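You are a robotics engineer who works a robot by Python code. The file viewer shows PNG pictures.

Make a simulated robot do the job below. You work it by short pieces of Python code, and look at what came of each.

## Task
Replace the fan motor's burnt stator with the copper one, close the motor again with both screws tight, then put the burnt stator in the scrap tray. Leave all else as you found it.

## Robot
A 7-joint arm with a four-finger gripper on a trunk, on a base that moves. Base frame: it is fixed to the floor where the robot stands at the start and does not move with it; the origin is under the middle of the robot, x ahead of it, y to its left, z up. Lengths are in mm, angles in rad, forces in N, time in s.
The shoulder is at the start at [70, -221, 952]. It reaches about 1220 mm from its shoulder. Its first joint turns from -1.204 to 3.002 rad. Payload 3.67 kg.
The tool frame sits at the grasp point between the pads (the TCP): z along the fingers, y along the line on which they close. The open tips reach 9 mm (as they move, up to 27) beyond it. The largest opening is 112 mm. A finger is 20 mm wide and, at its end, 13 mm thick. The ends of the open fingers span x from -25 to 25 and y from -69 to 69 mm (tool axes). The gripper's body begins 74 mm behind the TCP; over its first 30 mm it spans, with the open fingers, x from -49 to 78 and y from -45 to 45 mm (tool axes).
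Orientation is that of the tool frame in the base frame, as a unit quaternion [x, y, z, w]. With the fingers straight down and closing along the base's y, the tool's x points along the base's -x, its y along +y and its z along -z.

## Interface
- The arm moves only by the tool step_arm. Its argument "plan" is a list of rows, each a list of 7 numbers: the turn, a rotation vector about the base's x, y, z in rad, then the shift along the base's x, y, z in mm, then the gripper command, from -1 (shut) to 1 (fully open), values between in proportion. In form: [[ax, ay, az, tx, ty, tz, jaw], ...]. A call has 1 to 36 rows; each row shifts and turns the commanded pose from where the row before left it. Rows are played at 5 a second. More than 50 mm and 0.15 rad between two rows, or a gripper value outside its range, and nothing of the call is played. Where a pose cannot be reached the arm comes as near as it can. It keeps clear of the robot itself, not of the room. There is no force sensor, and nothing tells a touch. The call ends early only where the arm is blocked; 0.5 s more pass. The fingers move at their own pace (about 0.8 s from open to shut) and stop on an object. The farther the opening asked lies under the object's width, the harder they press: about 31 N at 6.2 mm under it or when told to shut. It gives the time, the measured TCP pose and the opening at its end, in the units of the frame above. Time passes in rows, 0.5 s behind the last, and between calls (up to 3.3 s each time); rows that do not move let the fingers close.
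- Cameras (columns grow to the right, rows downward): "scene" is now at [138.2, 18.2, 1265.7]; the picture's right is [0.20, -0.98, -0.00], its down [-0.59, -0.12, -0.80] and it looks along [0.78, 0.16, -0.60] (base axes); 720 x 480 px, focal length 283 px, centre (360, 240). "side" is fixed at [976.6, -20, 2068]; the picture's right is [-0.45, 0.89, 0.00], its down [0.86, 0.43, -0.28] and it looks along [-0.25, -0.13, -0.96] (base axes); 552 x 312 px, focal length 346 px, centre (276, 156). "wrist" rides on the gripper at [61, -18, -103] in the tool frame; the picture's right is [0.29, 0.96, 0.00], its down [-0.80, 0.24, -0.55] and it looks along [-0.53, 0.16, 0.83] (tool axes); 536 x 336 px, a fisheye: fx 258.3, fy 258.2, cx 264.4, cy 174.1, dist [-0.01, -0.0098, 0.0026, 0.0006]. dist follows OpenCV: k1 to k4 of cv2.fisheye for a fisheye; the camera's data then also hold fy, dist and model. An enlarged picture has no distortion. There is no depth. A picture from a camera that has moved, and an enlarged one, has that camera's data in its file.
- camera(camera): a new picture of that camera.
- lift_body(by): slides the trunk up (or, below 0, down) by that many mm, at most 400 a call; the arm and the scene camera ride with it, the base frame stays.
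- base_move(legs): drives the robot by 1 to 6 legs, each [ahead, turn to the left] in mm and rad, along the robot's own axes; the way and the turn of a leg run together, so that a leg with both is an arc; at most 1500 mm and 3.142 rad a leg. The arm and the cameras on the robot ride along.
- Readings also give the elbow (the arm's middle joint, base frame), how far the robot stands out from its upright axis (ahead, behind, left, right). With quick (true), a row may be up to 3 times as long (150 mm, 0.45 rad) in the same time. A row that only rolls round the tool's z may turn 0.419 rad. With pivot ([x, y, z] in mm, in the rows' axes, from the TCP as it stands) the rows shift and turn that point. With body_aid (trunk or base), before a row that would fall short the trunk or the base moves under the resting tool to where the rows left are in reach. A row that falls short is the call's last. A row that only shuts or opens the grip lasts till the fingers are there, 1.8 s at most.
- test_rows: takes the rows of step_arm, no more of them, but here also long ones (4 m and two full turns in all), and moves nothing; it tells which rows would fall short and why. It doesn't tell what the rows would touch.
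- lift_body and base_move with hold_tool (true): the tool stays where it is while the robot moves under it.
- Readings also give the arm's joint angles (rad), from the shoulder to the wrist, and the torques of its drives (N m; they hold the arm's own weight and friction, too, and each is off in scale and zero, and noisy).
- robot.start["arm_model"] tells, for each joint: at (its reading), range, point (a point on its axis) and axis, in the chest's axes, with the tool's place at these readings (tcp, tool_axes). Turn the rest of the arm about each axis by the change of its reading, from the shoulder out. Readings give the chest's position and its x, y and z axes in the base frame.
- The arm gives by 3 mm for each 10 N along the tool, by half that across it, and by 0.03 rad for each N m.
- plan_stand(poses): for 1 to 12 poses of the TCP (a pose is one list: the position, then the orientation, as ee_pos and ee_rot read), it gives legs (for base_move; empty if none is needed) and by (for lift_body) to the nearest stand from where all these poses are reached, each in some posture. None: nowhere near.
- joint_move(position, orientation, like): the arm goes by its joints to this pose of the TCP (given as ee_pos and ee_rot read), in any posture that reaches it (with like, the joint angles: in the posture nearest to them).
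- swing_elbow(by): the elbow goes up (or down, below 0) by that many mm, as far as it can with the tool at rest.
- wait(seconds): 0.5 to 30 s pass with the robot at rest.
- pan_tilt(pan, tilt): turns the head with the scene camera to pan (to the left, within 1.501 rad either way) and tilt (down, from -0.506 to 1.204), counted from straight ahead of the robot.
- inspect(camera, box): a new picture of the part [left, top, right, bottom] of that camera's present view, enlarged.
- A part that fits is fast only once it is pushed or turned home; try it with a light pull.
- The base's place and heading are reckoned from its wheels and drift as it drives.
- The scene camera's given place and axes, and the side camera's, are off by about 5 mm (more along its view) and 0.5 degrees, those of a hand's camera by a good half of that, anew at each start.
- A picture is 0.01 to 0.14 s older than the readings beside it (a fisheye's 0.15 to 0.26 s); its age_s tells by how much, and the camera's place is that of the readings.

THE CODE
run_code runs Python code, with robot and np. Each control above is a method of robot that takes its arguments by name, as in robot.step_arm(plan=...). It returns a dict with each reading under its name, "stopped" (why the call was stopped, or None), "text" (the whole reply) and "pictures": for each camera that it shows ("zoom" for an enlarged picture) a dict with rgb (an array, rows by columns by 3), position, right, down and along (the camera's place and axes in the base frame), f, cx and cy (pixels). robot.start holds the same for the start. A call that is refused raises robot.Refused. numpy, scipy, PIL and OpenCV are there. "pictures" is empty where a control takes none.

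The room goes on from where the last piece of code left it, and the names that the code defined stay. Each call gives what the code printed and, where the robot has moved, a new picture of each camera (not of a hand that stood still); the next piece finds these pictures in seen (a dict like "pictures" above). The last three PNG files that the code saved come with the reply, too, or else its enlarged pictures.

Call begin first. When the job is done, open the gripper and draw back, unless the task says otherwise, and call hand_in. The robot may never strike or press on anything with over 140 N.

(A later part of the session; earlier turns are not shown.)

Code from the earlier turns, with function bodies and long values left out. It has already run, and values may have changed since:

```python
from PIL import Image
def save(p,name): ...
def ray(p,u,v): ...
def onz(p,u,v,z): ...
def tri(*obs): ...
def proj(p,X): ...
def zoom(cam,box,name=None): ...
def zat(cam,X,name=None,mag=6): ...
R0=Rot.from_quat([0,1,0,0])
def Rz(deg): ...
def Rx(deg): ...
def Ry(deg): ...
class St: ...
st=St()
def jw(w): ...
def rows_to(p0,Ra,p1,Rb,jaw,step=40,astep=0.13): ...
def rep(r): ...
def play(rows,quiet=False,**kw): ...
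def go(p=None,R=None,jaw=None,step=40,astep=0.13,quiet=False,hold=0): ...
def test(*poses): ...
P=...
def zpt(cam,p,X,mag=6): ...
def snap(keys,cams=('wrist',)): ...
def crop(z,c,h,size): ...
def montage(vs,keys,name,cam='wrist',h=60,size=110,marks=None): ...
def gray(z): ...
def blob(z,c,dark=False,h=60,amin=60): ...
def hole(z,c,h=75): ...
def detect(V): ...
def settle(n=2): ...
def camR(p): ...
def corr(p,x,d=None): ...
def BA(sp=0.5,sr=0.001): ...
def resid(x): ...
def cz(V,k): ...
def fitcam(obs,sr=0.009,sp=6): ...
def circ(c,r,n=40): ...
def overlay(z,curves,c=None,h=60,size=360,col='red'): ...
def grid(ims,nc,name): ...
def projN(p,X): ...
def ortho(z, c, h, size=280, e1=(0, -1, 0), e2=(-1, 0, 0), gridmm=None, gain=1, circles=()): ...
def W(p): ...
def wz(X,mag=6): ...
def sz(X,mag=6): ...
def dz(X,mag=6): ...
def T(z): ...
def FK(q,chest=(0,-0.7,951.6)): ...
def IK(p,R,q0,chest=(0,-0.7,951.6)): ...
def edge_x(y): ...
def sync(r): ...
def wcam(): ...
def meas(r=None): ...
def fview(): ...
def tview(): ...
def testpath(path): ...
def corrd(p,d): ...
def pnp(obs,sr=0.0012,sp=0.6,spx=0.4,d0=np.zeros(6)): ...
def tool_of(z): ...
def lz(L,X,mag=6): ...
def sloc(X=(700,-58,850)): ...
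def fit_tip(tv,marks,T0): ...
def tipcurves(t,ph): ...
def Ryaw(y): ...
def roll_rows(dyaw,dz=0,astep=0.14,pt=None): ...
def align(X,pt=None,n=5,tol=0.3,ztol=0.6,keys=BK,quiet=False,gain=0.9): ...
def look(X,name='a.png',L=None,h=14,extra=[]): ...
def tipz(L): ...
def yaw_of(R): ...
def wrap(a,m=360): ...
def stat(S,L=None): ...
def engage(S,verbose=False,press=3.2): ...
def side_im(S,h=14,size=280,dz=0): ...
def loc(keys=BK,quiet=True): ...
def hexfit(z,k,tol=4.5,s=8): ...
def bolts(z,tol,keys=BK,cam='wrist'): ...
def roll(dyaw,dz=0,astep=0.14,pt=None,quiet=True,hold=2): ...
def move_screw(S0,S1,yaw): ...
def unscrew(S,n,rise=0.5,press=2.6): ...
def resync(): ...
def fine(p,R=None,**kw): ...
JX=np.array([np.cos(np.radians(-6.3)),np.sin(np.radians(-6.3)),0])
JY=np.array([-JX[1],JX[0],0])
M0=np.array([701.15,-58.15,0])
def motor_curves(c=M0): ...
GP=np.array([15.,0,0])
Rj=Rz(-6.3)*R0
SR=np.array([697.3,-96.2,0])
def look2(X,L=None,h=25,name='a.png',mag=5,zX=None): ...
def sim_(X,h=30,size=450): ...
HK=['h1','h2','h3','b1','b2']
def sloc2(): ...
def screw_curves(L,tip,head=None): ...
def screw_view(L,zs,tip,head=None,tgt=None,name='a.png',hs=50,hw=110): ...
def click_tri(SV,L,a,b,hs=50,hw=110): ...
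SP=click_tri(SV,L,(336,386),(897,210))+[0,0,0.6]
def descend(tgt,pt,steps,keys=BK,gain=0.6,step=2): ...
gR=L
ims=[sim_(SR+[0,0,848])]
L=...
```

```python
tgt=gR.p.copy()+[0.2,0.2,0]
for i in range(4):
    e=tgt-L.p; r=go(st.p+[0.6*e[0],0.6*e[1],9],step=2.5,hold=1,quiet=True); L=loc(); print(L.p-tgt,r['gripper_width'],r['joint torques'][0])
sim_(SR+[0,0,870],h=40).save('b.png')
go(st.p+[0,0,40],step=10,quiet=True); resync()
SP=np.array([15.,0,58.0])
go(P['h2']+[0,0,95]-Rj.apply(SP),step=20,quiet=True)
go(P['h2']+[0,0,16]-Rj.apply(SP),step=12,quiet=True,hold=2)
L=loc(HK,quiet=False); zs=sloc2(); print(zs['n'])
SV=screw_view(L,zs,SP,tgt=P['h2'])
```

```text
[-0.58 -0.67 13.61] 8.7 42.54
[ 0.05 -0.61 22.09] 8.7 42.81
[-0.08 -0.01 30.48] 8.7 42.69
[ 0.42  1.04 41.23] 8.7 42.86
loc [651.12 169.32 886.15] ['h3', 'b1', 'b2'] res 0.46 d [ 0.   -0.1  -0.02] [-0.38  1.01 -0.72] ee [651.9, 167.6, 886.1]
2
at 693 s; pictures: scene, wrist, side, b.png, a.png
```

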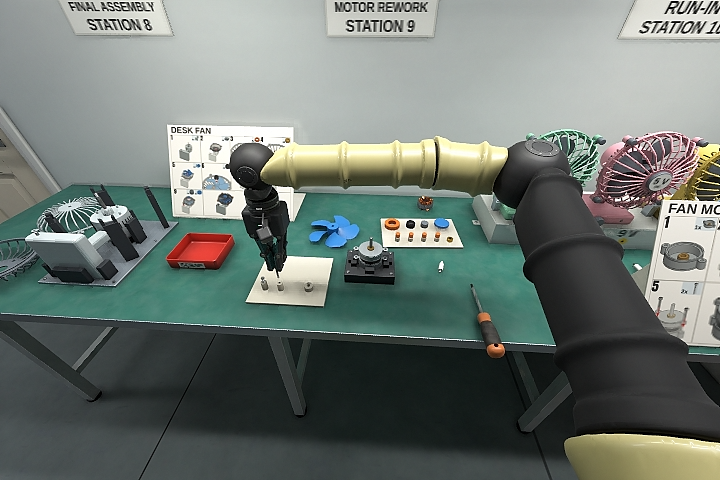

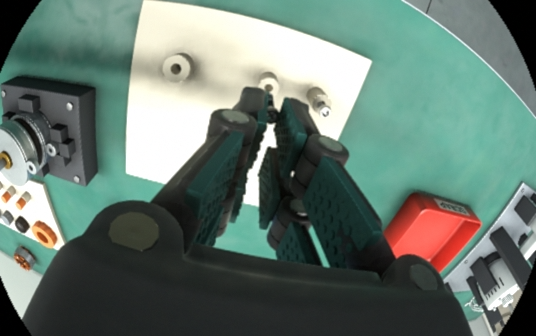

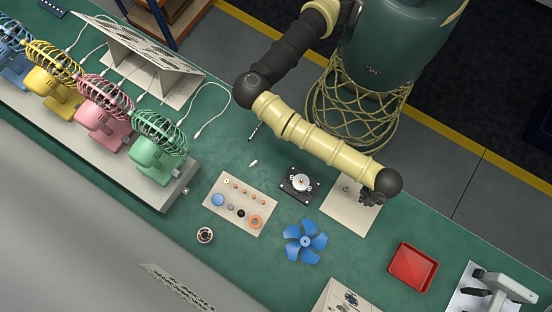

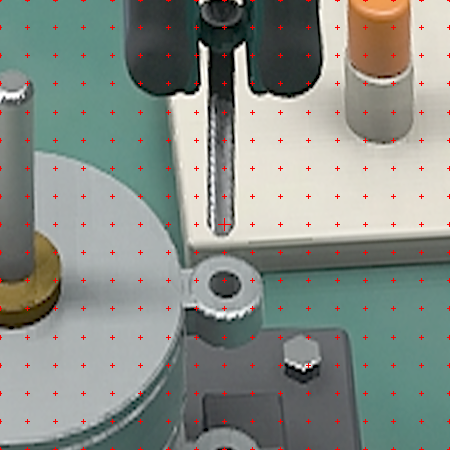

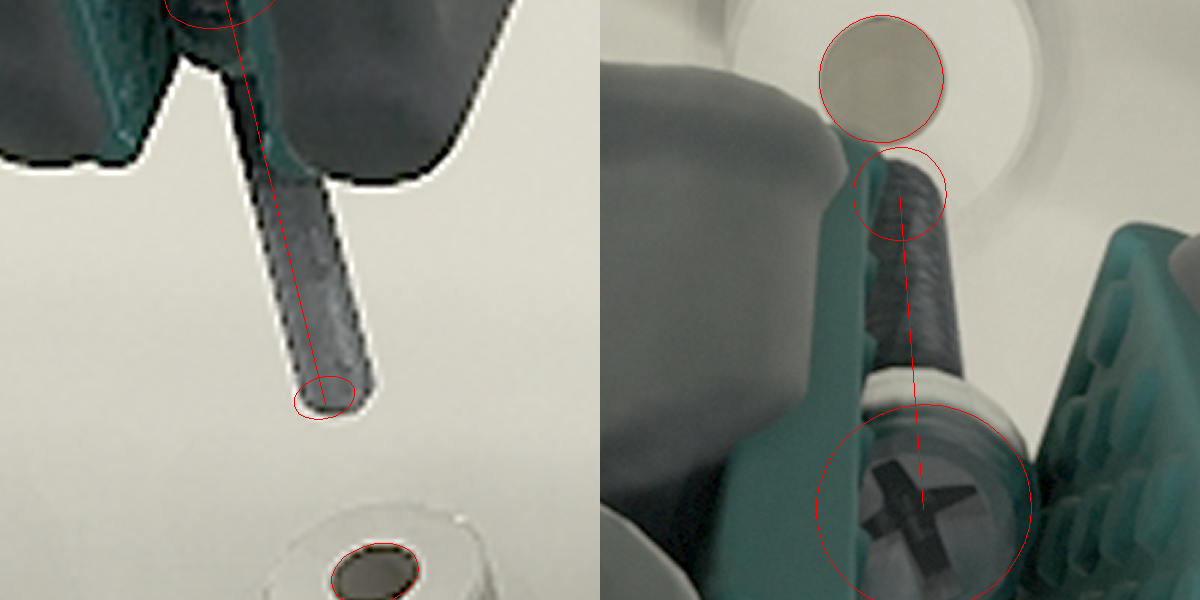

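```python
SP=click_tri(SV,L,(337,392),(896,203))+[0,0,0.6]
L=descend(P['h2'],SP,[8,4],HK,gain=0.8,step=3)
L=align(P['h2']+[0,0,2],pt=SP,keys=HK,n=5,tol=0.4,ztol=1.0,gain=0.7)
if np.hypot(*L.e[:2])<0.6: L=descend(P['h2'],SP,[3,2.5],HK,gain=0.3)
SV=screw_view(L,sloc2(),SP,tgt=P['h2'])
```

```text
tool pt [14.4  -0.32 57.58] [0.33 0.33]
 cmd -8 moved -6.7 pt-tgt [ 0.35 -0.23  9.37] n 3 w 8.7 tau [45.5   0.91 21.55 -3.77]
 cmd -4 moved -5.1 pt-tgt [-1.03 -0.42  4.25] n 2 w 8.7 tau [45.76  0.63 21.81 -3.77]
  align 0 [ 1.03  0.41 -2.26] ['h3', 'b2'] tilt [0.13 0.27]
  align 1 [-0.23 -0.82  0.75] ['h3', 'b1', 'b2'] tilt [0.14 0.2 ]
  align 2 [ 0.98  0.24 -0.24] ['h3', 'b1', 'b2'] tilt [0.13 0.33]
  align 3 [-0.26 -0.53 -0.22] ['h3', 'b1', 'b2'] tilt [0.13 0.35]
  align 4 [-0.32  0.92  0.47] ['h3', 'b1', 'b2'] tilt [0.15 0.25]
  align 5 [ 0.56 -0.29 -0.58] ['h3', 'b1', 'b2'] tilt [0.13 0.31]
at 698 s; pictures: scene, wrist, side, a.png
```

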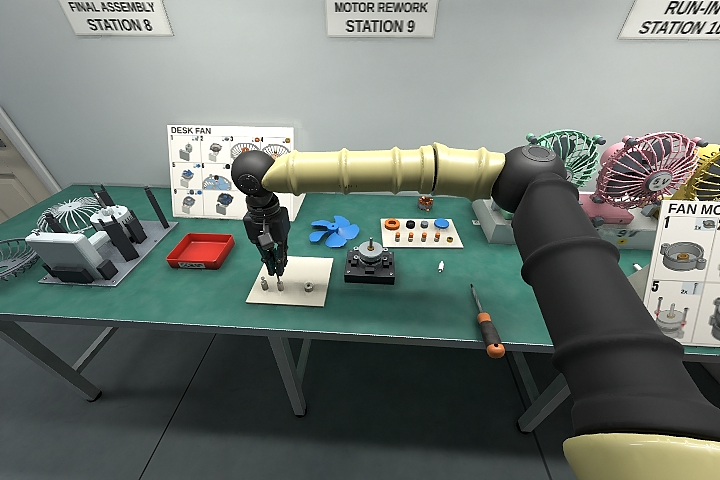

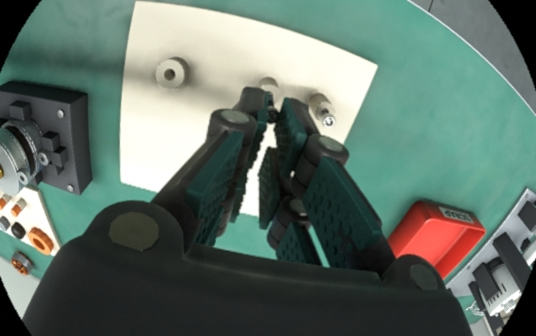

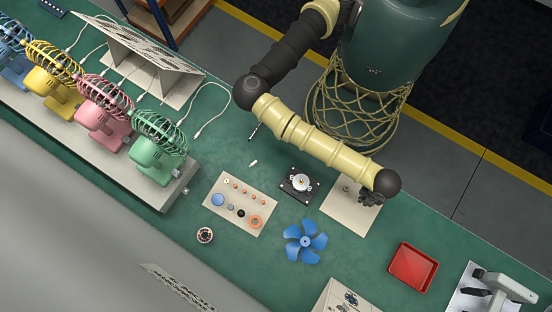

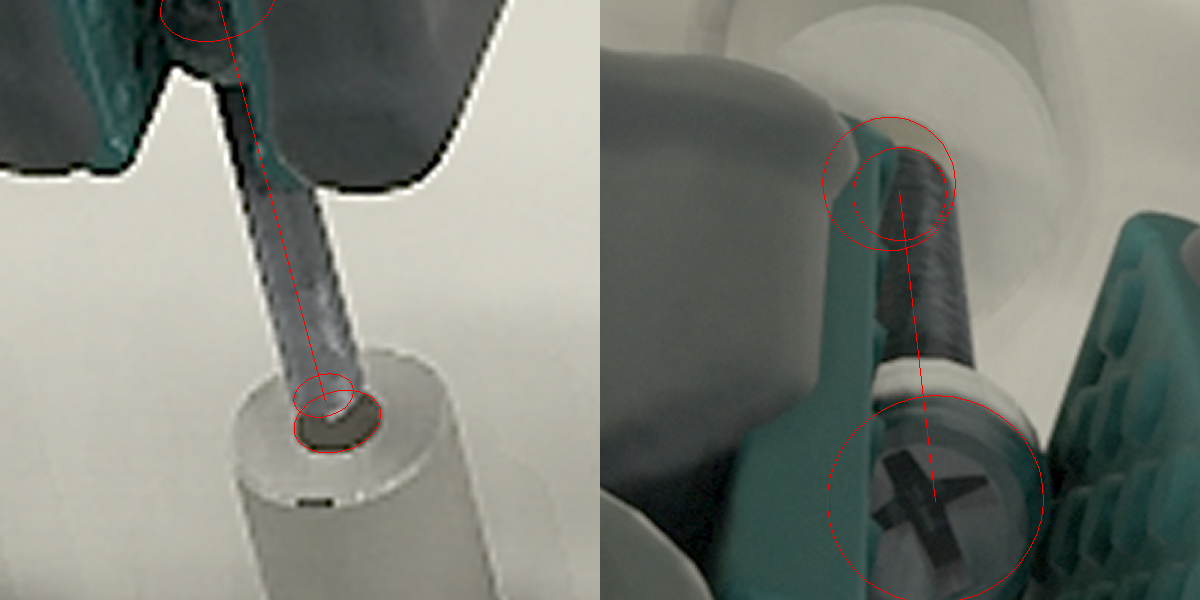

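```python
L=descend(P['h2'],SP,[2,2,2],HK,gain=0.4)
dep=(L.p+L.R.apply(SP))[2]-P['h2'][2]
if dep<-2.2 and st.last['joint torques'][0]>44:
    L=descend(P['h2'],SP,[6,6,5],HK,gain=0.5)
    dep=(L.p+L.R.apply(SP))[2]-P['h2'][2]
    L=descend(P['h2'],SP,[23.3+dep],HK,gain=0.5)
SV=screw_view(L,sloc2(),SP,tgt=P['h2'])
```

```text
cmd -2 moved -1.5 pt-tgt [-0.27 -0.05  1.08] n 3 w 8.7 tau [45.15  1.21 21.55 -3.57]
 cmd -2 moved -1.8 pt-tgt [ 0.2  -0.32 -0.73] n 3 w 8.7 tau [44.75  1.26 21.04 -3.72]
 cmd -2 moved -2.2 pt-tgt [-0.91  0.48 -2.88] n 3 w 8.7 tau [44.93  1.29 21.29 -3.84]
 cmd -6 moved -6.2 pt-tgt [ 0.08 -0.09 -9.13] n 3 w 8.7 tau [45.68  1.29 21.5  -3.45]
 cmd -6 moved -7.1 pt-tgt [ -0.03  -0.43 -16.27] n 3 w 8.7 tau [45.01  1.19 21.39 -3.37]
 cmd -5 moved -5.6 pt-tgt [ -0.31  -0.59 -21.91] n 3 w 8.7 tau [45.94  0.36 21.89 -3.56]
 cmd -1.393313961837226 moved -0.2 pt-tgt [ -0.14  -0.3  -22.15] n 3 w 8.7 tau [45.    0.57 21.55 -3.76]
at 704 s; pictures: scene, wrist, side, a.png
```

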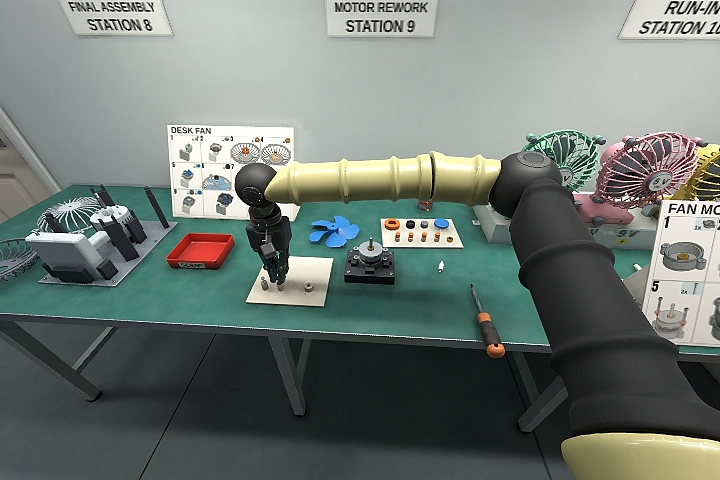

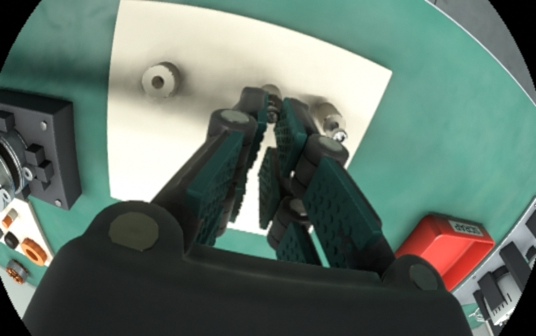

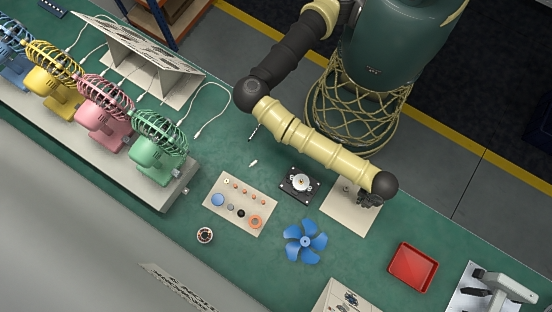

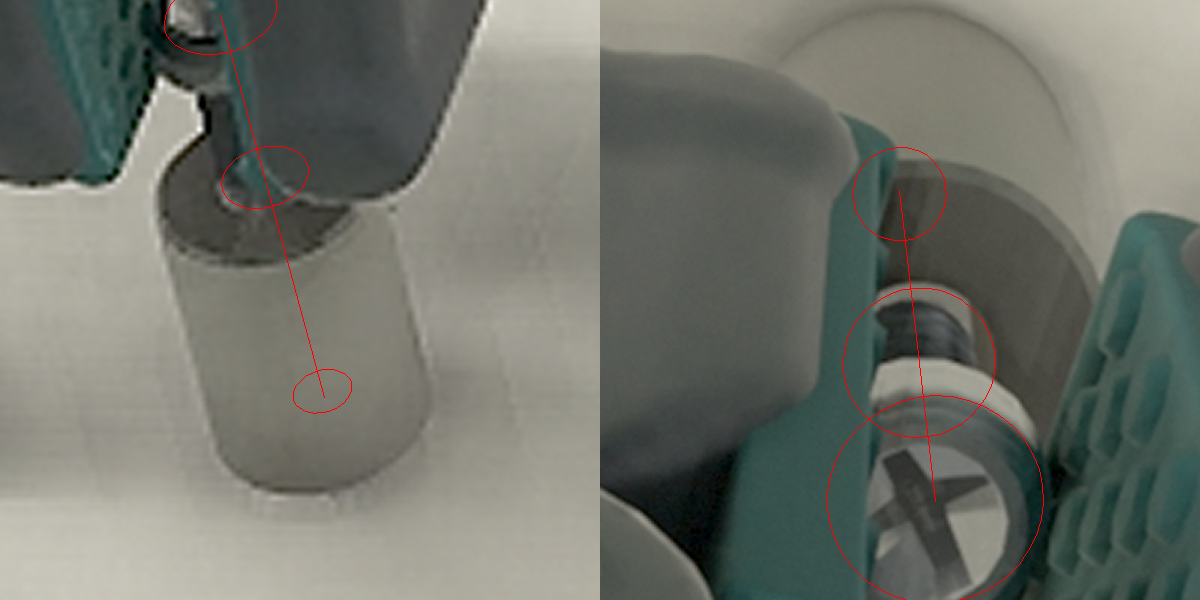

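```python
L=descend(P['h2'],SP,[1.0],HK,gain=0.5)
go(jaw=jw(20),hold=3,quiet=True)
go(st.p+[0,0,30],step=8,quiet=True,hold=1); resync()
Rc=Rz(-96.3)*R0
go([680,60,940],Rz(-50)*R0,step=30,quiet=True)
go(M0+[0,0,935],Rc,jaw=jw(78),step=25,quiet=True,hold=2)
L=loc(quiet=False); zc0=lz(L,M0+[0,0,858],3.2)
ortho(zc0,M0+[0,0,858],50,size=900,e1=-JY,e2=-JX,gridmm=5,circles=[30.5,8.7],gain=1.3).save('a.png')
save(sloc2(),'b.png')
```

```text
cmd -1.0 moved -0.9 pt-tgt [  0.2    0.73 -23.04] n 2 w 8.7 tau [44.82  1.05 21.41 -3.49]
loc [702.32 -59.47 935.01] ['b1', 'b2', 'b3', 'b4'] res 0.27 d [-0.02 -0.01 -0.09] [ 1.12 -0.39 -1.02] ee [702.6, -58.8, 934.3]
at 711 s; pictures: scene, wrist, side, a.png, b.png
```

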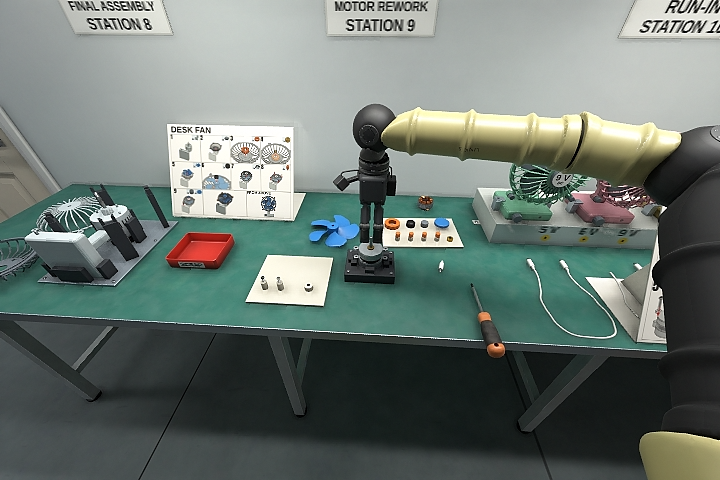

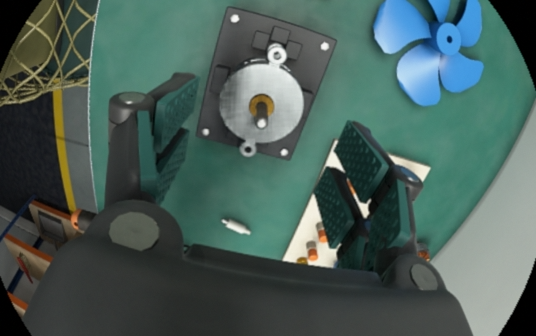

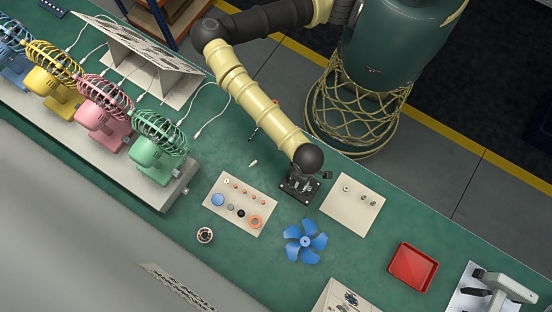

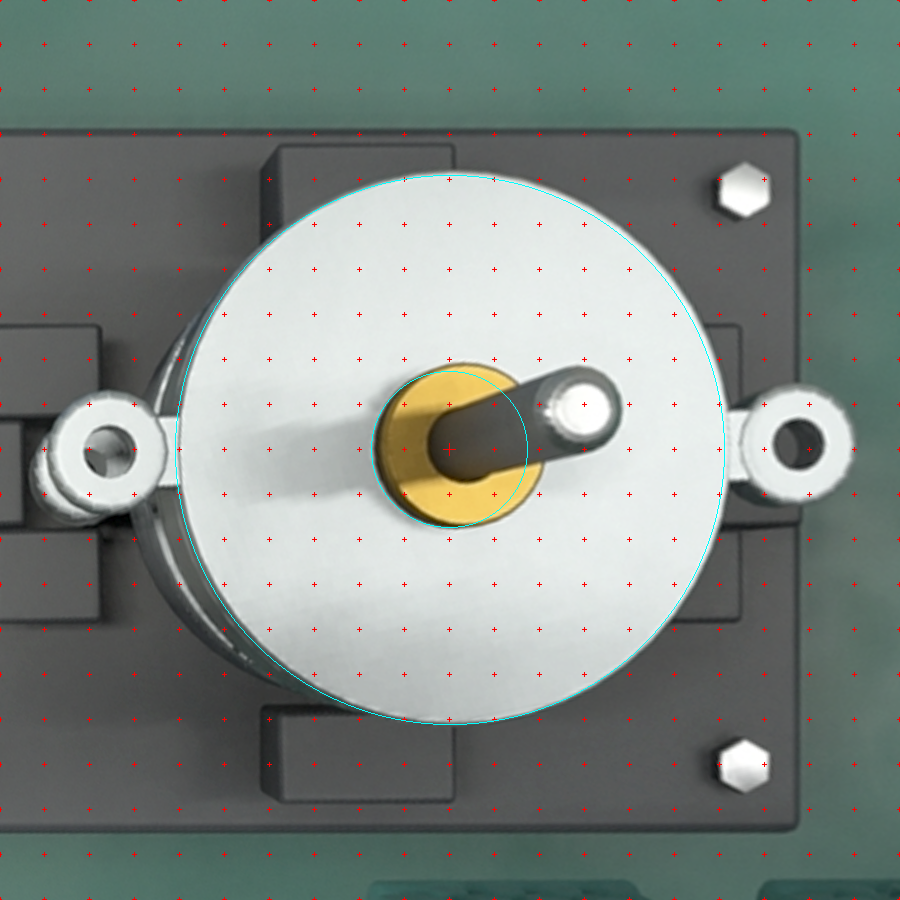

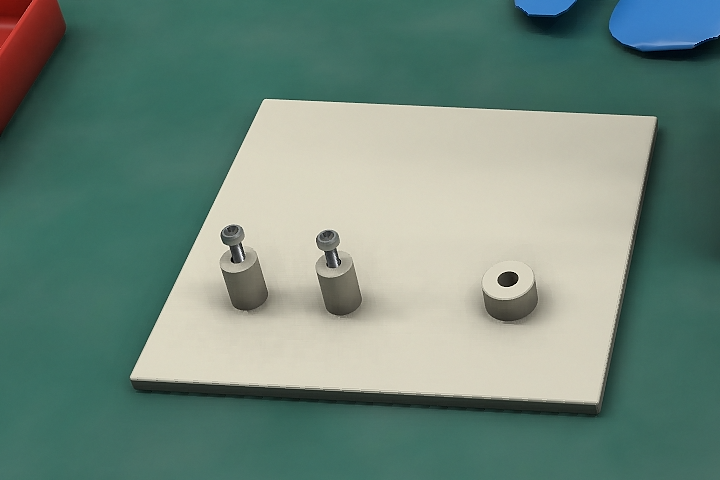

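```python
O=np.zeros(3); CC=M0+0.25*JX-0.3*JY
L=descend(CC+[0,0,870],O,[30,22,9],gain=0.8,step=8)
L=align(CC+[0,0,870],pt=O,n=3,tol=0.5,ztol=0.7,gain=0.7)
r=go(jaw=jw(64),hold=1,quiet=True); r=go(jaw=jw(55),hold=3); L=loc(quiet=False); gC=L; zC_grip=lz(L,CC+[0,0,858],2.5)
ims=[sim_(CC+[0,0,850],h=50)]
for dzz in (2.5,3):
    r=go(st.p+[0,0,dzz],step=1.25,hold=1); L=loc(quiet=False); ims.append(sim_(CC+[0,0,850],h=50))
grid(ims,3,'a.png'); save(zC_grip,'b.png')
```

```text
cmd -30 moved -24.8 pt-tgt [-1.13  0.45 40.23] n 4 w 78.0 tau [43.73 -3.6  21.35 -4.59]
 cmd -22 moved -25.9 pt-tgt [ 0.19  0.38 14.38] n 4 w 78.0 tau [43.4  -2.59 21.02 -4.28]
 cmd -9 moved -9.1 pt-tgt [-0.3   0.74  5.27] n 4 w 78.0 tau [42.79 -2.59 20.87 -4.41]
  align 0 [ 0.3  -0.74 -5.27] ['b1', 'b2', 'b3', 'b4'] tilt [0.16 0.02]
  align 1 [ 1.03 -0.16 -0.08] ['b1', 'b2', 'b3', 'b4'] tilt [0.14 0.13]
  align 2 [-0.28  0.16 -0.16] ['b1', 'b2', 'b3', 'b4'] tilt [0.15 0.06]
t 717.1 pos [700.1 -58.5 870.6] err [-1.96  0.14  0.35] rerr(deg) [-0.01 -0.16 -0.35] w 60.7 stop None
   q [ 1.84  0.62  1.38  1.86  1.77  1.47 -0.24] tau [42.56 -3.17 20.49 -4.33 -0.23  0.03  0.08]
loc [701.44 -59.08 870.95] ['b1', 'b2', 'b4'] res 0.14 d [-0.07 -0.03 -0.06] [ 0.2  -0.06 -0.65] ee [700.1, -58.5, 870.6]
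t 717.8 pos [702.3 -59.3 872.9] err [ 0.24 -0.66  0.15] rerr(deg) [-0.01 -0.16 -0.35] w 60.7 stop None
   q [ 1.83  0.62  1.39  1.86  1.77  1.48 -0.24] tau [43.92 -3.4  21.44 -4.78 -0.28 -0.08  0.15]
loc [702.59 -59.78 871.21] ['b1', 'b2', 'b4'] res 0.19 d [ 0.1   0.01 -0.1 ] [-0.55 -0.2  -2.11] ee [702.3, -59.3, 872.9]
t 718.7 pos [702.7 -59.9 876. ] err [ 0.64 -1.26  0.25] rerr(deg) [-0.01 -0.16 -0.35] w 60.7 stop None
   q [ 1.84  0.62  1.39  1.86  1.77  1.48 -0.25] tau [43.53 -2.8  21.51 -4.75 -0.16  0.    0.06]
loc [702.63 -59.77 874.92] ['b1', 'b2'] res 0.04 d [0.   0.01 0.01] [-0.17  0.   -1.28] ee [702.7, -59.9, 876.0]
at 719 s; pictures: scene, wrist, side, a.png, b.png
```

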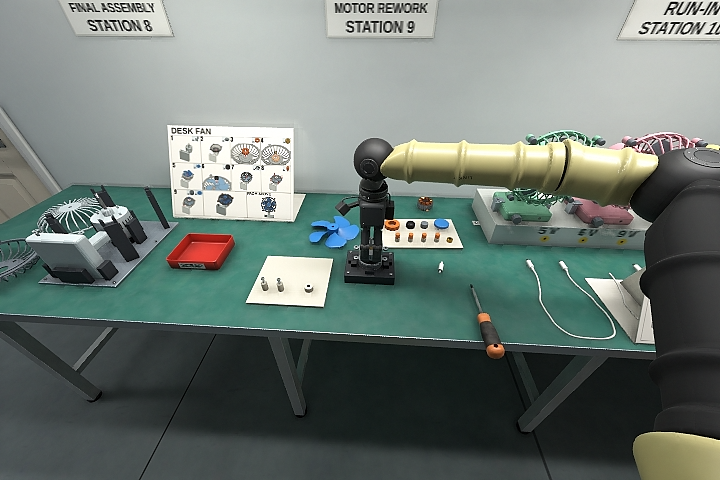

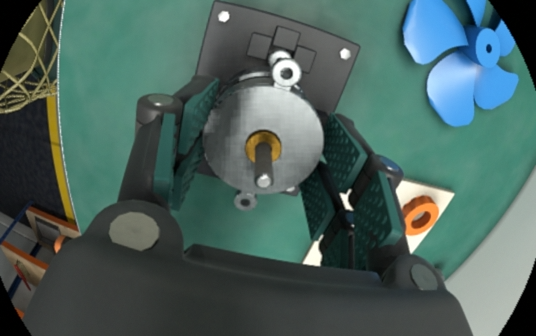

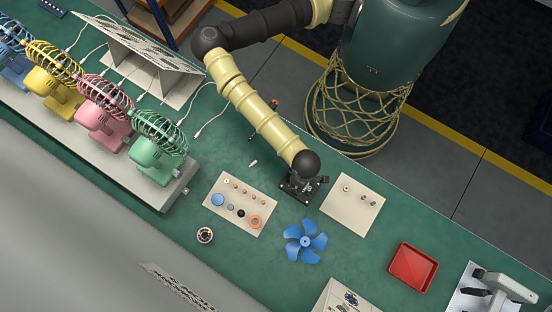

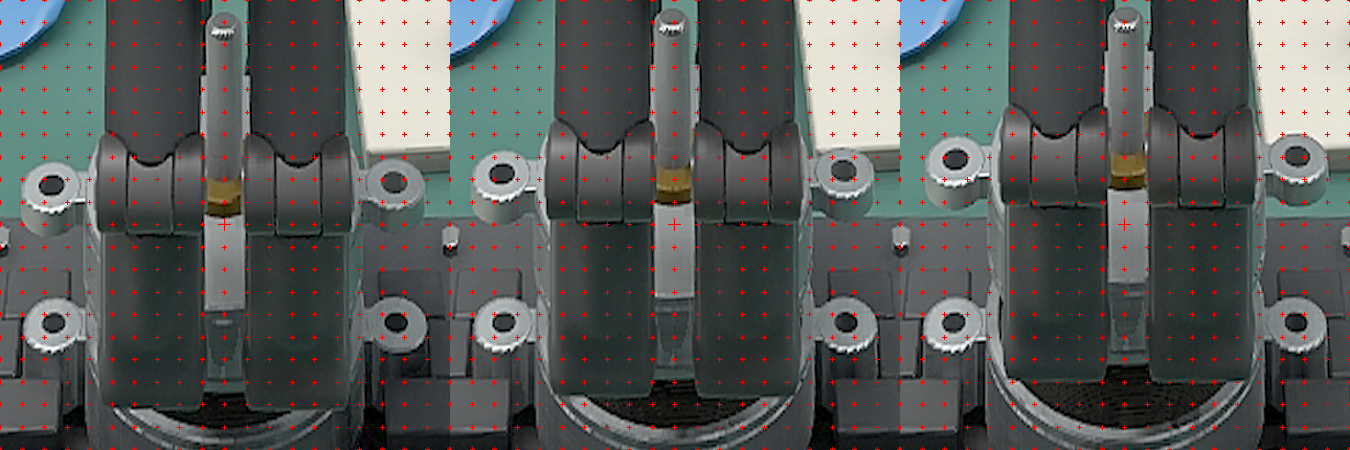

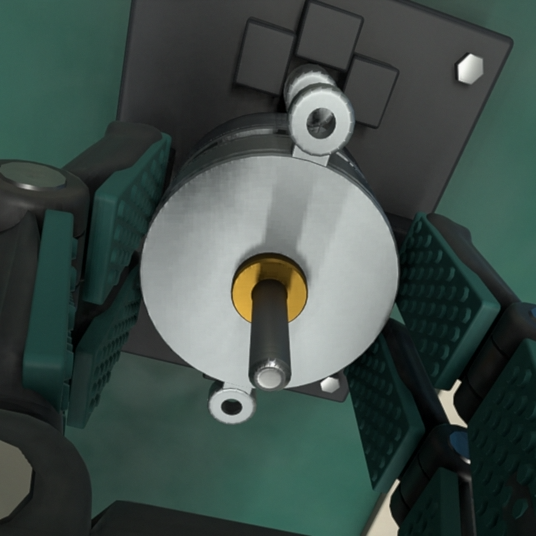

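```python
tgt=CC+[0,0,871]
ims=[]
for i in range(5):
    e=tgt-L.p; r=go(st.p+[0.6*e[0],0.6*e[1],8],step=2,hold=1,quiet=True); L=loc(); print(L.p-tgt,r['gripper_width'],np.array(r['joint torques']))
    if i in(0,2,4): ims.append(sim_(CC+[0,0,865],h=55))
grid(ims,3,'a.png')
```

```text
[-0.04  0.58 12.39] 60.7 [43.53 -2.61 21.56 -4.67 -0.17 -0.04  0.11]
[ 0.92 -1.01 19.49] 60.7 [43.59 -3.26 21.11 -5.08 -0.28 -0.03  0.14]
[-0.62  0.16 28.01] 60.7 [43.06 -2.93 21.33 -4.78 -0.2  -0.14  0.06]
[ 0.1   0.01 35.83] 60.7 [43.17 -4.03 21.27 -5.37 -0.27 -0.06  0.14]
[-0.06 -0.03 43.99] 60.7 [43.46 -3.58 20.94 -5.72 -0.3  -0.01  0.17]
at 726 s; pictures: scene, wrist, side, a.png
```

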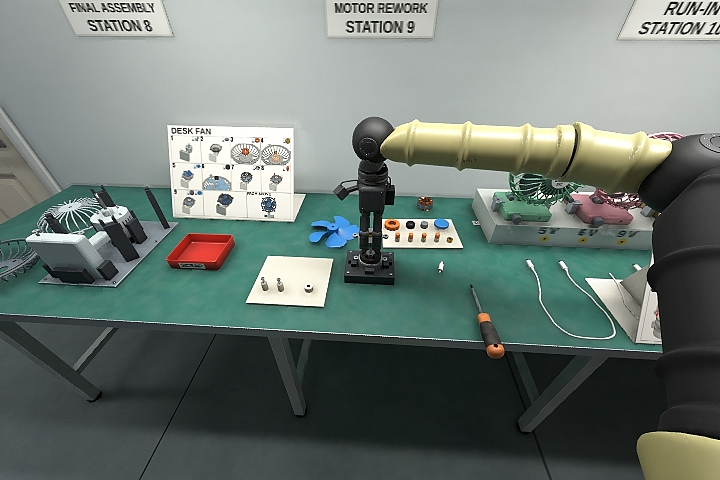

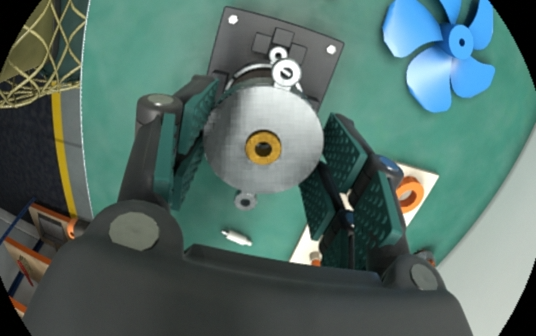

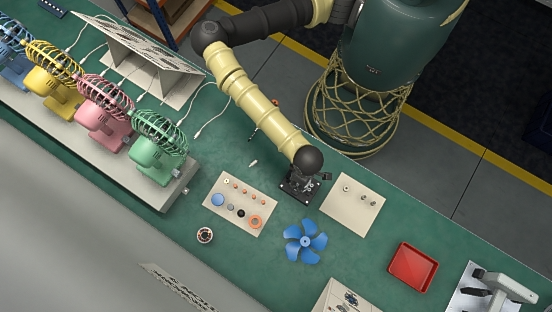

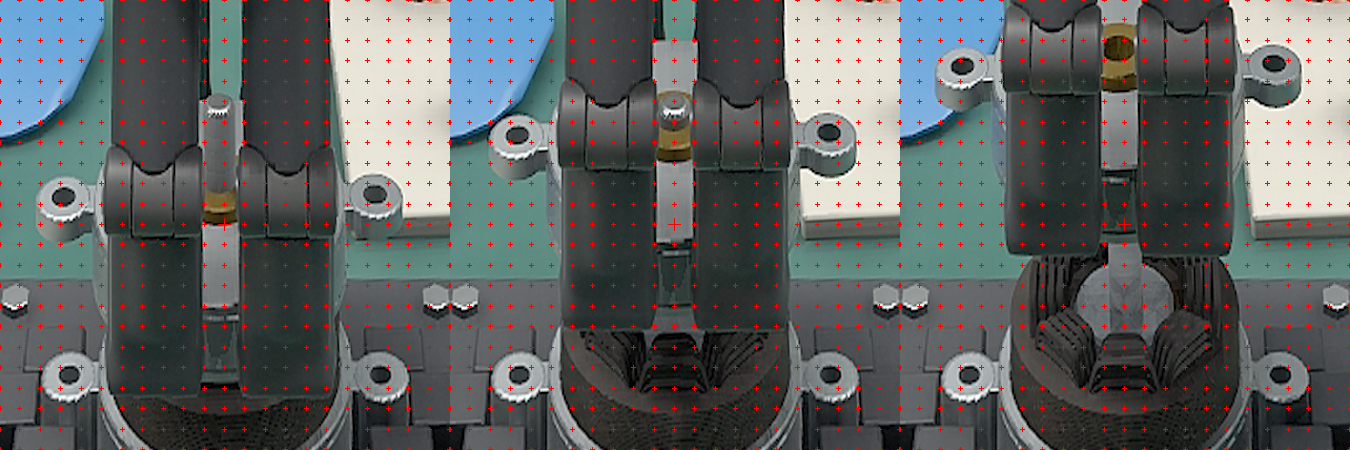

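```python
go(st.p+[0,0,28],step=6,quiet=True); resync()
CP=np.array([706.,98.,0])
go(CP+[0,0,940],step=20,quiet=True); go(CP+[0,0,840],step=15,quiet=True,hold=1)
zs=sloc(); save(zs,'b.png')
L=descend(CP+[0,0,816],O,[12,6],HK,gain=0.8,step=4)
for i in range(7):
    t0_=st.last['joint torques'][0]; z0=L.p[2]
    L=descend(CP+[0,0,816],O,[1.5],HK,gain=0.3)
    if st.last['joint torques'][0]<43.0 or L.p[2]<813.5: break
z=sloc2(); save(z,'a.png')
```

```text
cmd -12 moved -13.4 pt-tgt [ 0.77 -0.77 10.46] n 0 w 60.7 tau [47.63  0.23 21.92 -3.93]
 cmd -6 moved -6.2 pt-tgt [ 0.24 -1.    4.28] n 0 w 60.7 tau [46.65  0.57 21.32 -4.04]
 cmd -1.5 moved -1.0 pt-tgt [-0.34  0.5   3.33] n 0 w 60.7 tau [46.83 -0.05 21.7  -4.15]
 cmd -1.5 moved -1.1 pt-tgt [0.72 0.07 2.26] n 0 w 60.7 tau [44.42  0.35 19.35 -4.19]
 cmd -1.5 moved -0.0 pt-tgt [0.73 0.08 2.25] n 0 w 60.7 tau [43.91 -0.08 18.71 -3.56]
 cmd -1.5 moved -0.1 pt-tgt [0.74 0.27 2.13] n 1 w 60.7 tau [41.46 -0.88 17.45 -2.31]
at 735 s; pictures: scene, wrist, side, b.png, a.png
```

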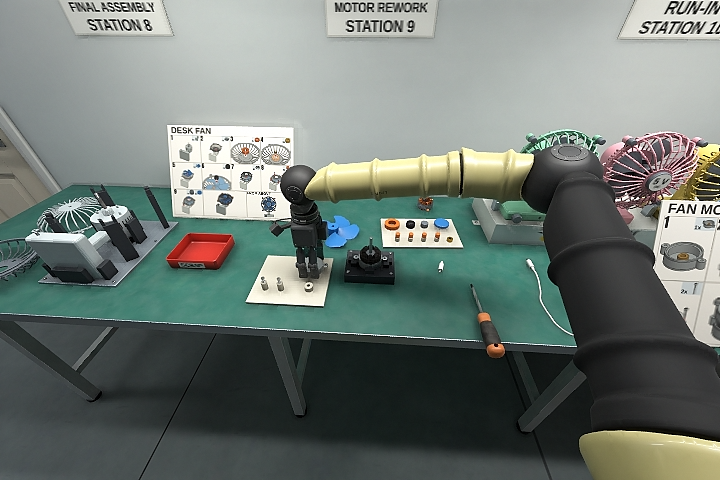

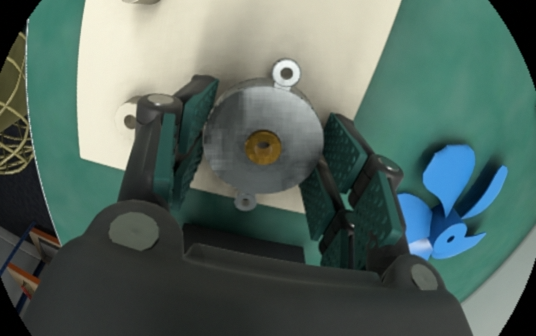

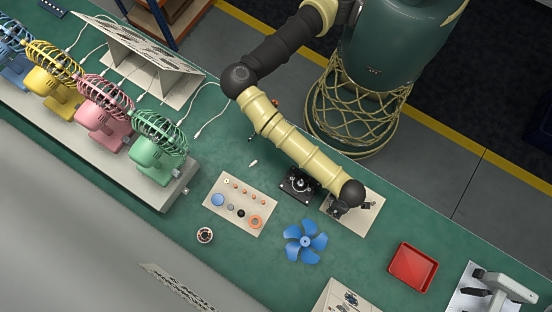

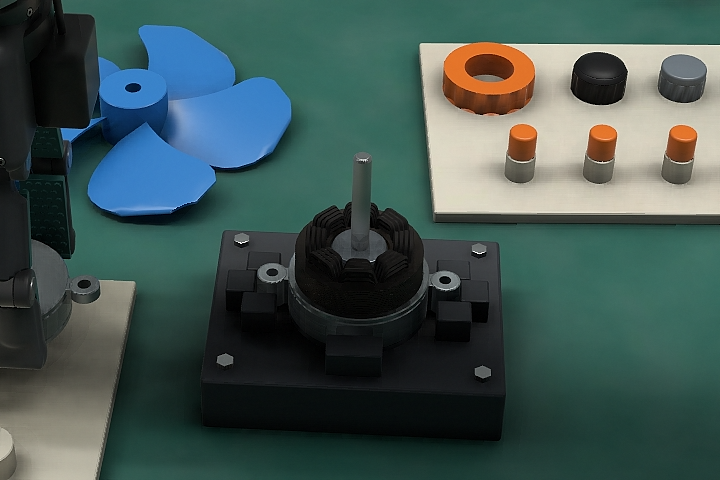

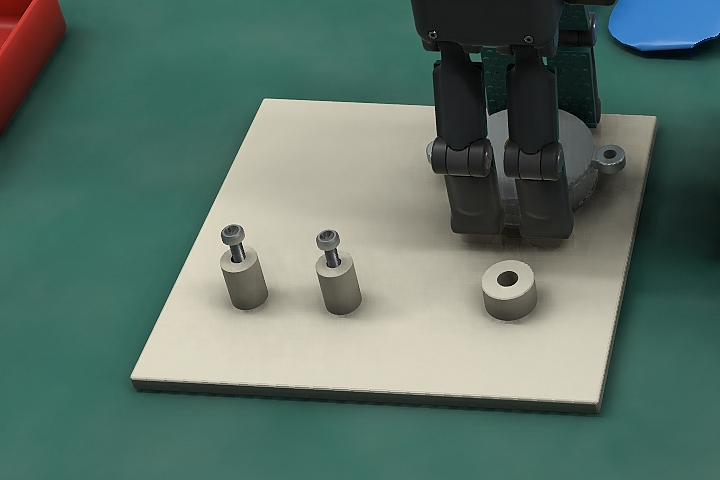

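```python
go(st.p+[0,0,2.5],quiet=True); cover_park=meas(); print(cover_park[0])
go(jaw=jw(76),hold=3,quiet=True)
go(st.p+[0,0,45],step=10,quiet=True,hold=1); resync()
go(CP+[0,0,935],step=25,quiet=True)
go(M0+[0,0,935],Rc,step=25,quiet=True,hold=2)
L=loc(quiet=False); zm1=lz(L,M0+[0,0,845],3.2); zs=sloc()
ortho(zm1,M0+[0,0,843],50,size=900,e1=-JY,e2=-JX,gridmm=5,circles=[28,12.5],gain=2.2).save('a.png')
ortho(zs,M0+[0,0,850],50,size=900,e1=-JY,e2=(0,0,-1),gridmm=5,gain=2.2).save('c.png')
```

```text
[706.49  97.1  818.43]
loc [701.57 -54.24 935.12] ['b1', 'b2', 'b3', 'b4'] res 0.35 d [-0.    0.01  0.04] [ 1.14 -0.06  0.55] ee [703.0, -55.3, 935.5]
at 742 s; pictures: scene, wrist, side, a.png, c.png
```

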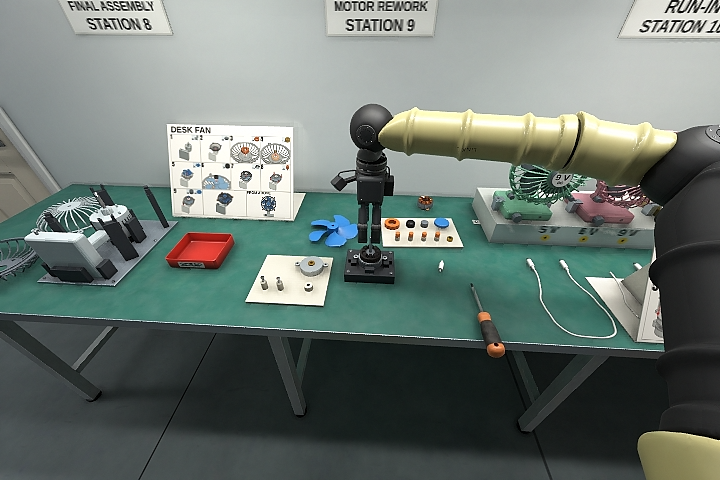

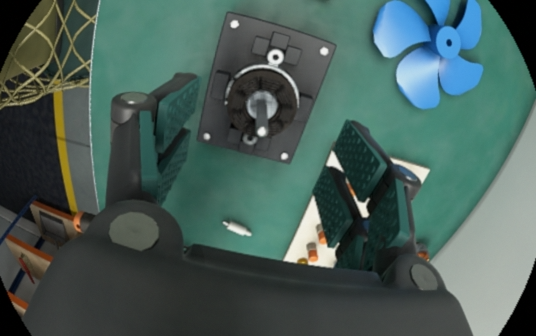

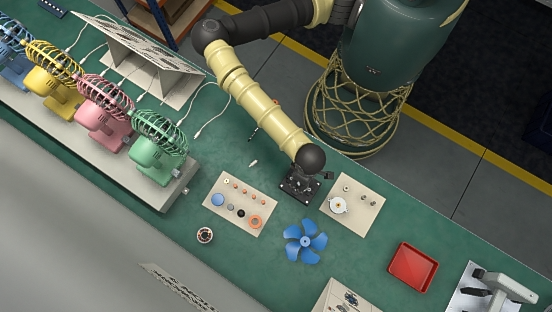

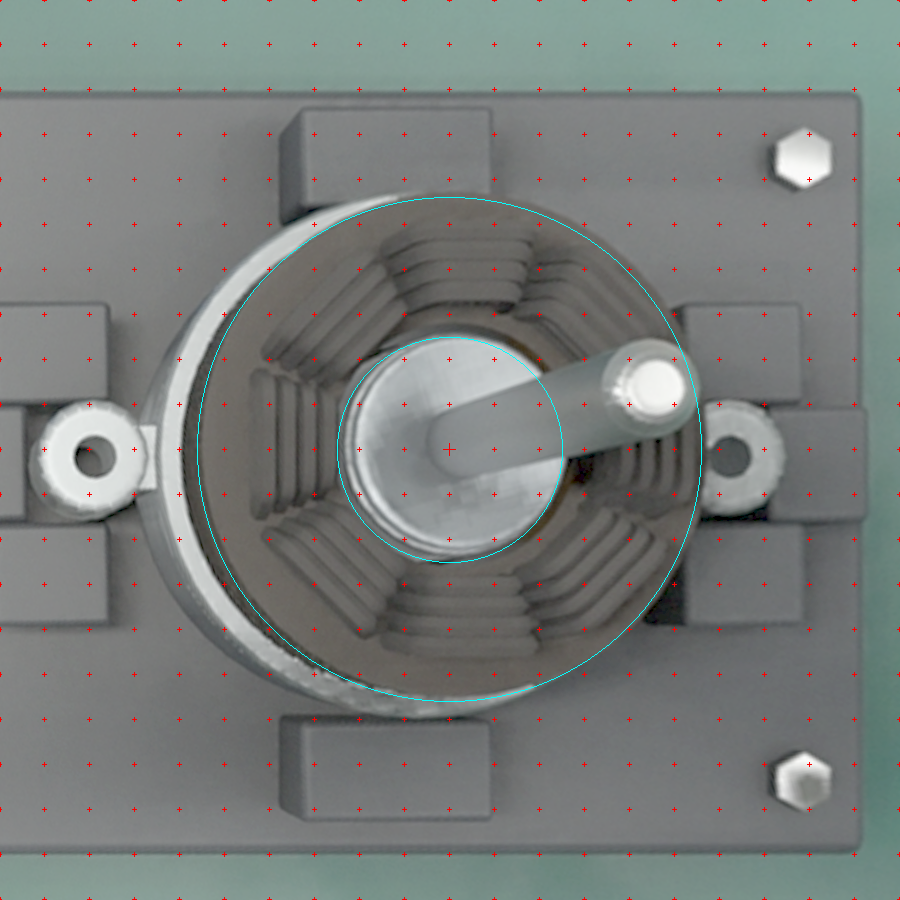

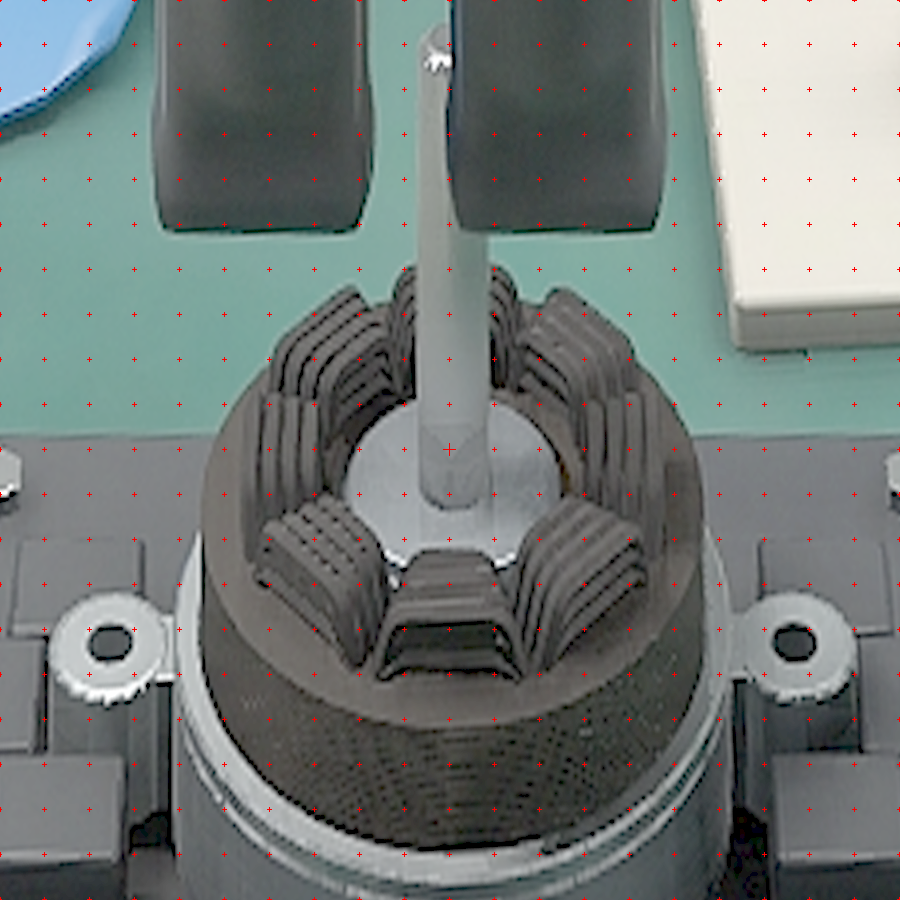

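```python
SC=M0+0.2*JX-0.3*JY
go(jaw=jw(72),quiet=True)
L=descend(SC+[0,0,859],O,[35,25,10],gain=0.8,step=8)
L=align(SC+[0,0,859],pt=O,n=4,tol=0.5,ztol=0.7,gain=0.7)
r=go(jaw=jw(59),hold=1,quiet=True); r=go(jaw=jw(49),hold=3); L=loc(quiet=False); gS=L; zS_grip=lz(L,SC+[0,0,845],2.5); zS_scene=sloc()
ims=[sim_(CC+[0,0,850],h=50)]
for dzz in (2.5,3):
    r=go(st.p+[0,0,dzz],step=1.25,hold=1); L=loc(quiet=False); ims.append(sim_(CC+[0,0,850],h=50))
grid(ims,3,'a.png'); Image.fromarray(zS_grip['rgb']).point(lambda v:int(255*(v/255)**0.6)).save('b.png')
```

```text
cmd -35 moved -35.1 pt-tgt [ 0.52  0.82 40.52] n 4 w 72.4 tau [43.07 -2.94 21.07 -4.85]
 cmd -25 moved -23.0 pt-tgt [-0.1  -1.8  17.48] n 4 w 72.4 tau [43.   -3.23 20.67 -4.73]
 cmd -10 moved -7.6 pt-tgt [-0.45  0.74  9.92] n 3 w 72.4 tau [43.73 -2.77 21.55 -4.1 ]
  align 0 [ 0.45 -0.74 -9.93] ['b1', 'b2', 'b4'] tilt [ 0.27 -0.19]
  align 1 [0.12 0.18 0.21] ['b1', 'b2', 'b4'] tilt [ 0.14 -0.22]
t 748.1 pos [701.  -57.  859.4] err [0.3  3.5  1.35] rerr(deg) [-0.09 -0.08 -0.35] w 53.9 stop None
   q [ 1.83  0.62  1.37  1.87  1.76  1.47 -0.24] tau [42.5  -2.27 20.53 -4.7  -0.42 -0.13  0.06]
loc [701.12 -58.43 858.74] ['b1', 'b2', 'b4'] res 0.08 d [-0.05 -0.01 -0.09] [ 0.17 -0.55 -0.09] ee [701.0, -57.0, 859.4]
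t 748.8 pos [701.2 -59.6 858.8] err [ 0.5   0.9  -1.75] rerr(deg) [-0.09 -0.08 -0.35] w 53.9 stop None
   q [ 1.84  0.62  1.37  1.87  1.76  1.47 -0.24] tau [45.26 -2.55 22.77 -4.71 -0.15  0.02  0.06]
loc [701.38 -58.82 858.73] ['b1', 'b2', 'b4'] res 0.16 d [-0.09 -0.    0.05] [-0.02 -0.05 -0.33] ee [701.2, -59.6, 858.8]
t 749.7 pos [701.4 -59.  861.9] err [ 0.7   1.5  -1.65] rerr(deg) [-0.09 -0.08 -0.35] w 53.9 stop None
   q [ 1.84  0.62  1.37  1.87  1.76  1.47 -0.24] tau [44.69 -2.89 22.41 -4.42 -0.35 -0.04  0.12]
loc [701.01 -58.51 861.14] ['b1', 'b2', 'b4'] res 0.21 d [-0.09 -0.01 -0.06] [-0.08 -0.92  0.2 ] ee [701.4, -59.0, 861.9]
at 750 s; pictures: scene, wrist, side, a.png, b.png
```

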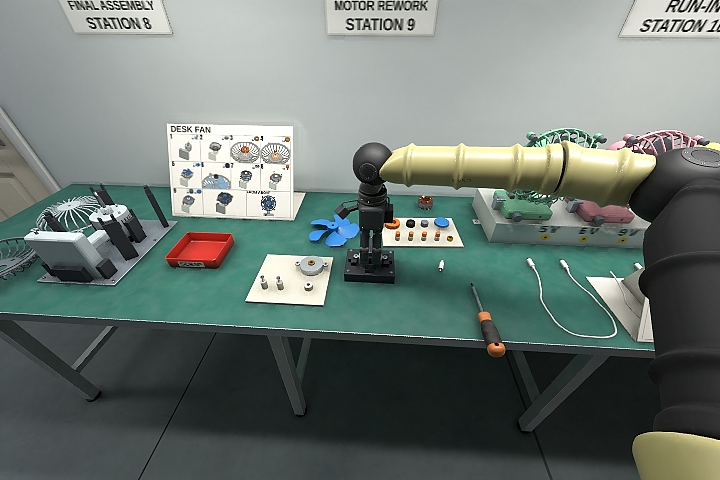

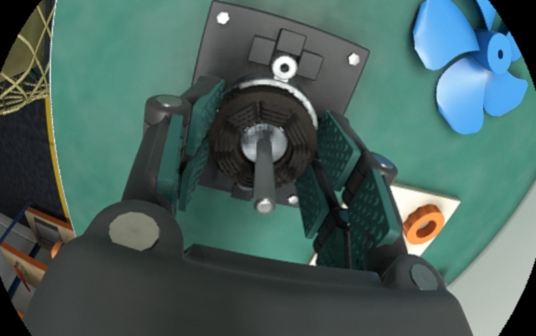

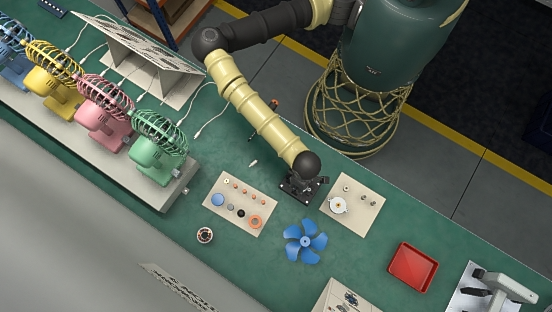

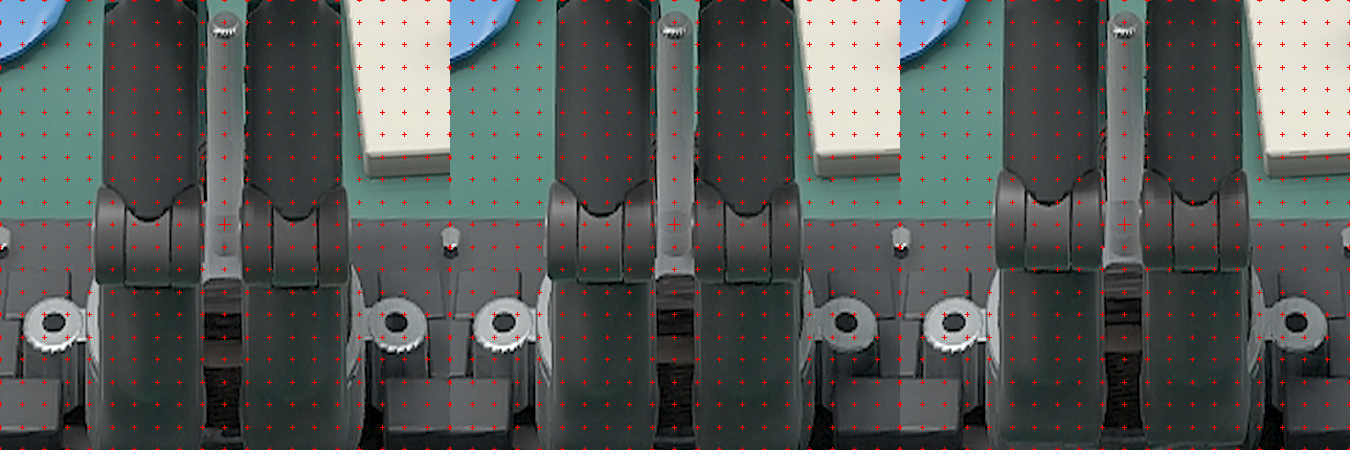

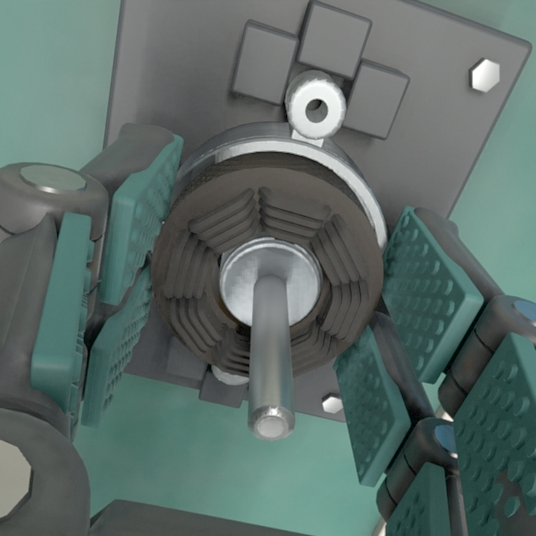

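```python
tgt=gS.p.copy()
ims=[]
for i,dzz in enumerate([5,6,7,8,10,15,20,15]):
    e=tgt-L.p; r=go(st.p+[0.6*e[0],0.6*e[1],dzz],step=2 if i<5 else 4,hold=1,quiet=True); L=loc(); print(L.p-tgt,r['gripper_width'],np.array(r['joint torques']))
    if i in(1,4,7): ims.append(sim_(CC+[0,0,865],h=55))
grid(ims,3,'a.png')
```

```text
[ 0.81 -0.5   8.95] 53.9 [45.44 -3.09 22.64 -4.61 -0.2   0.02  0.13]
[ 0.15  0.31 14.5 ] 53.9 [44.78 -3.17 22.22 -4.98 -0.2  -0.01  0.08]
[-0.05  0.78 22.69] 53.9 [44.75 -2.94 22.57 -5.26 -0.11 -0.07  0.07]
[ 0.76  0.52 29.91] 53.9 [44.79 -2.67 22.65 -5.53 -0.17  0.04  0.09]
[ 0.62 -0.23 40.23] 53.9 [44.64 -2.82 22.61 -5.01 -0.15 -0.16  0.09]
[-0.43 -0.31 56.1 ] 53.9 [45.56 -3.01 22.87 -5.43 -0.16 -0.02  0.12]
[-0.62 -0.7  75.73] 53.9 [44.87 -2.97 22.73 -6.12 -0.15 -0.05  0.1 ]
[ 0.73 -0.91 91.44] 53.9 [44.6  -2.83 22.36 -5.83 -0.28 -0.02  0.11]
at 760 s; pictures: scene, wrist, side, a.png
```

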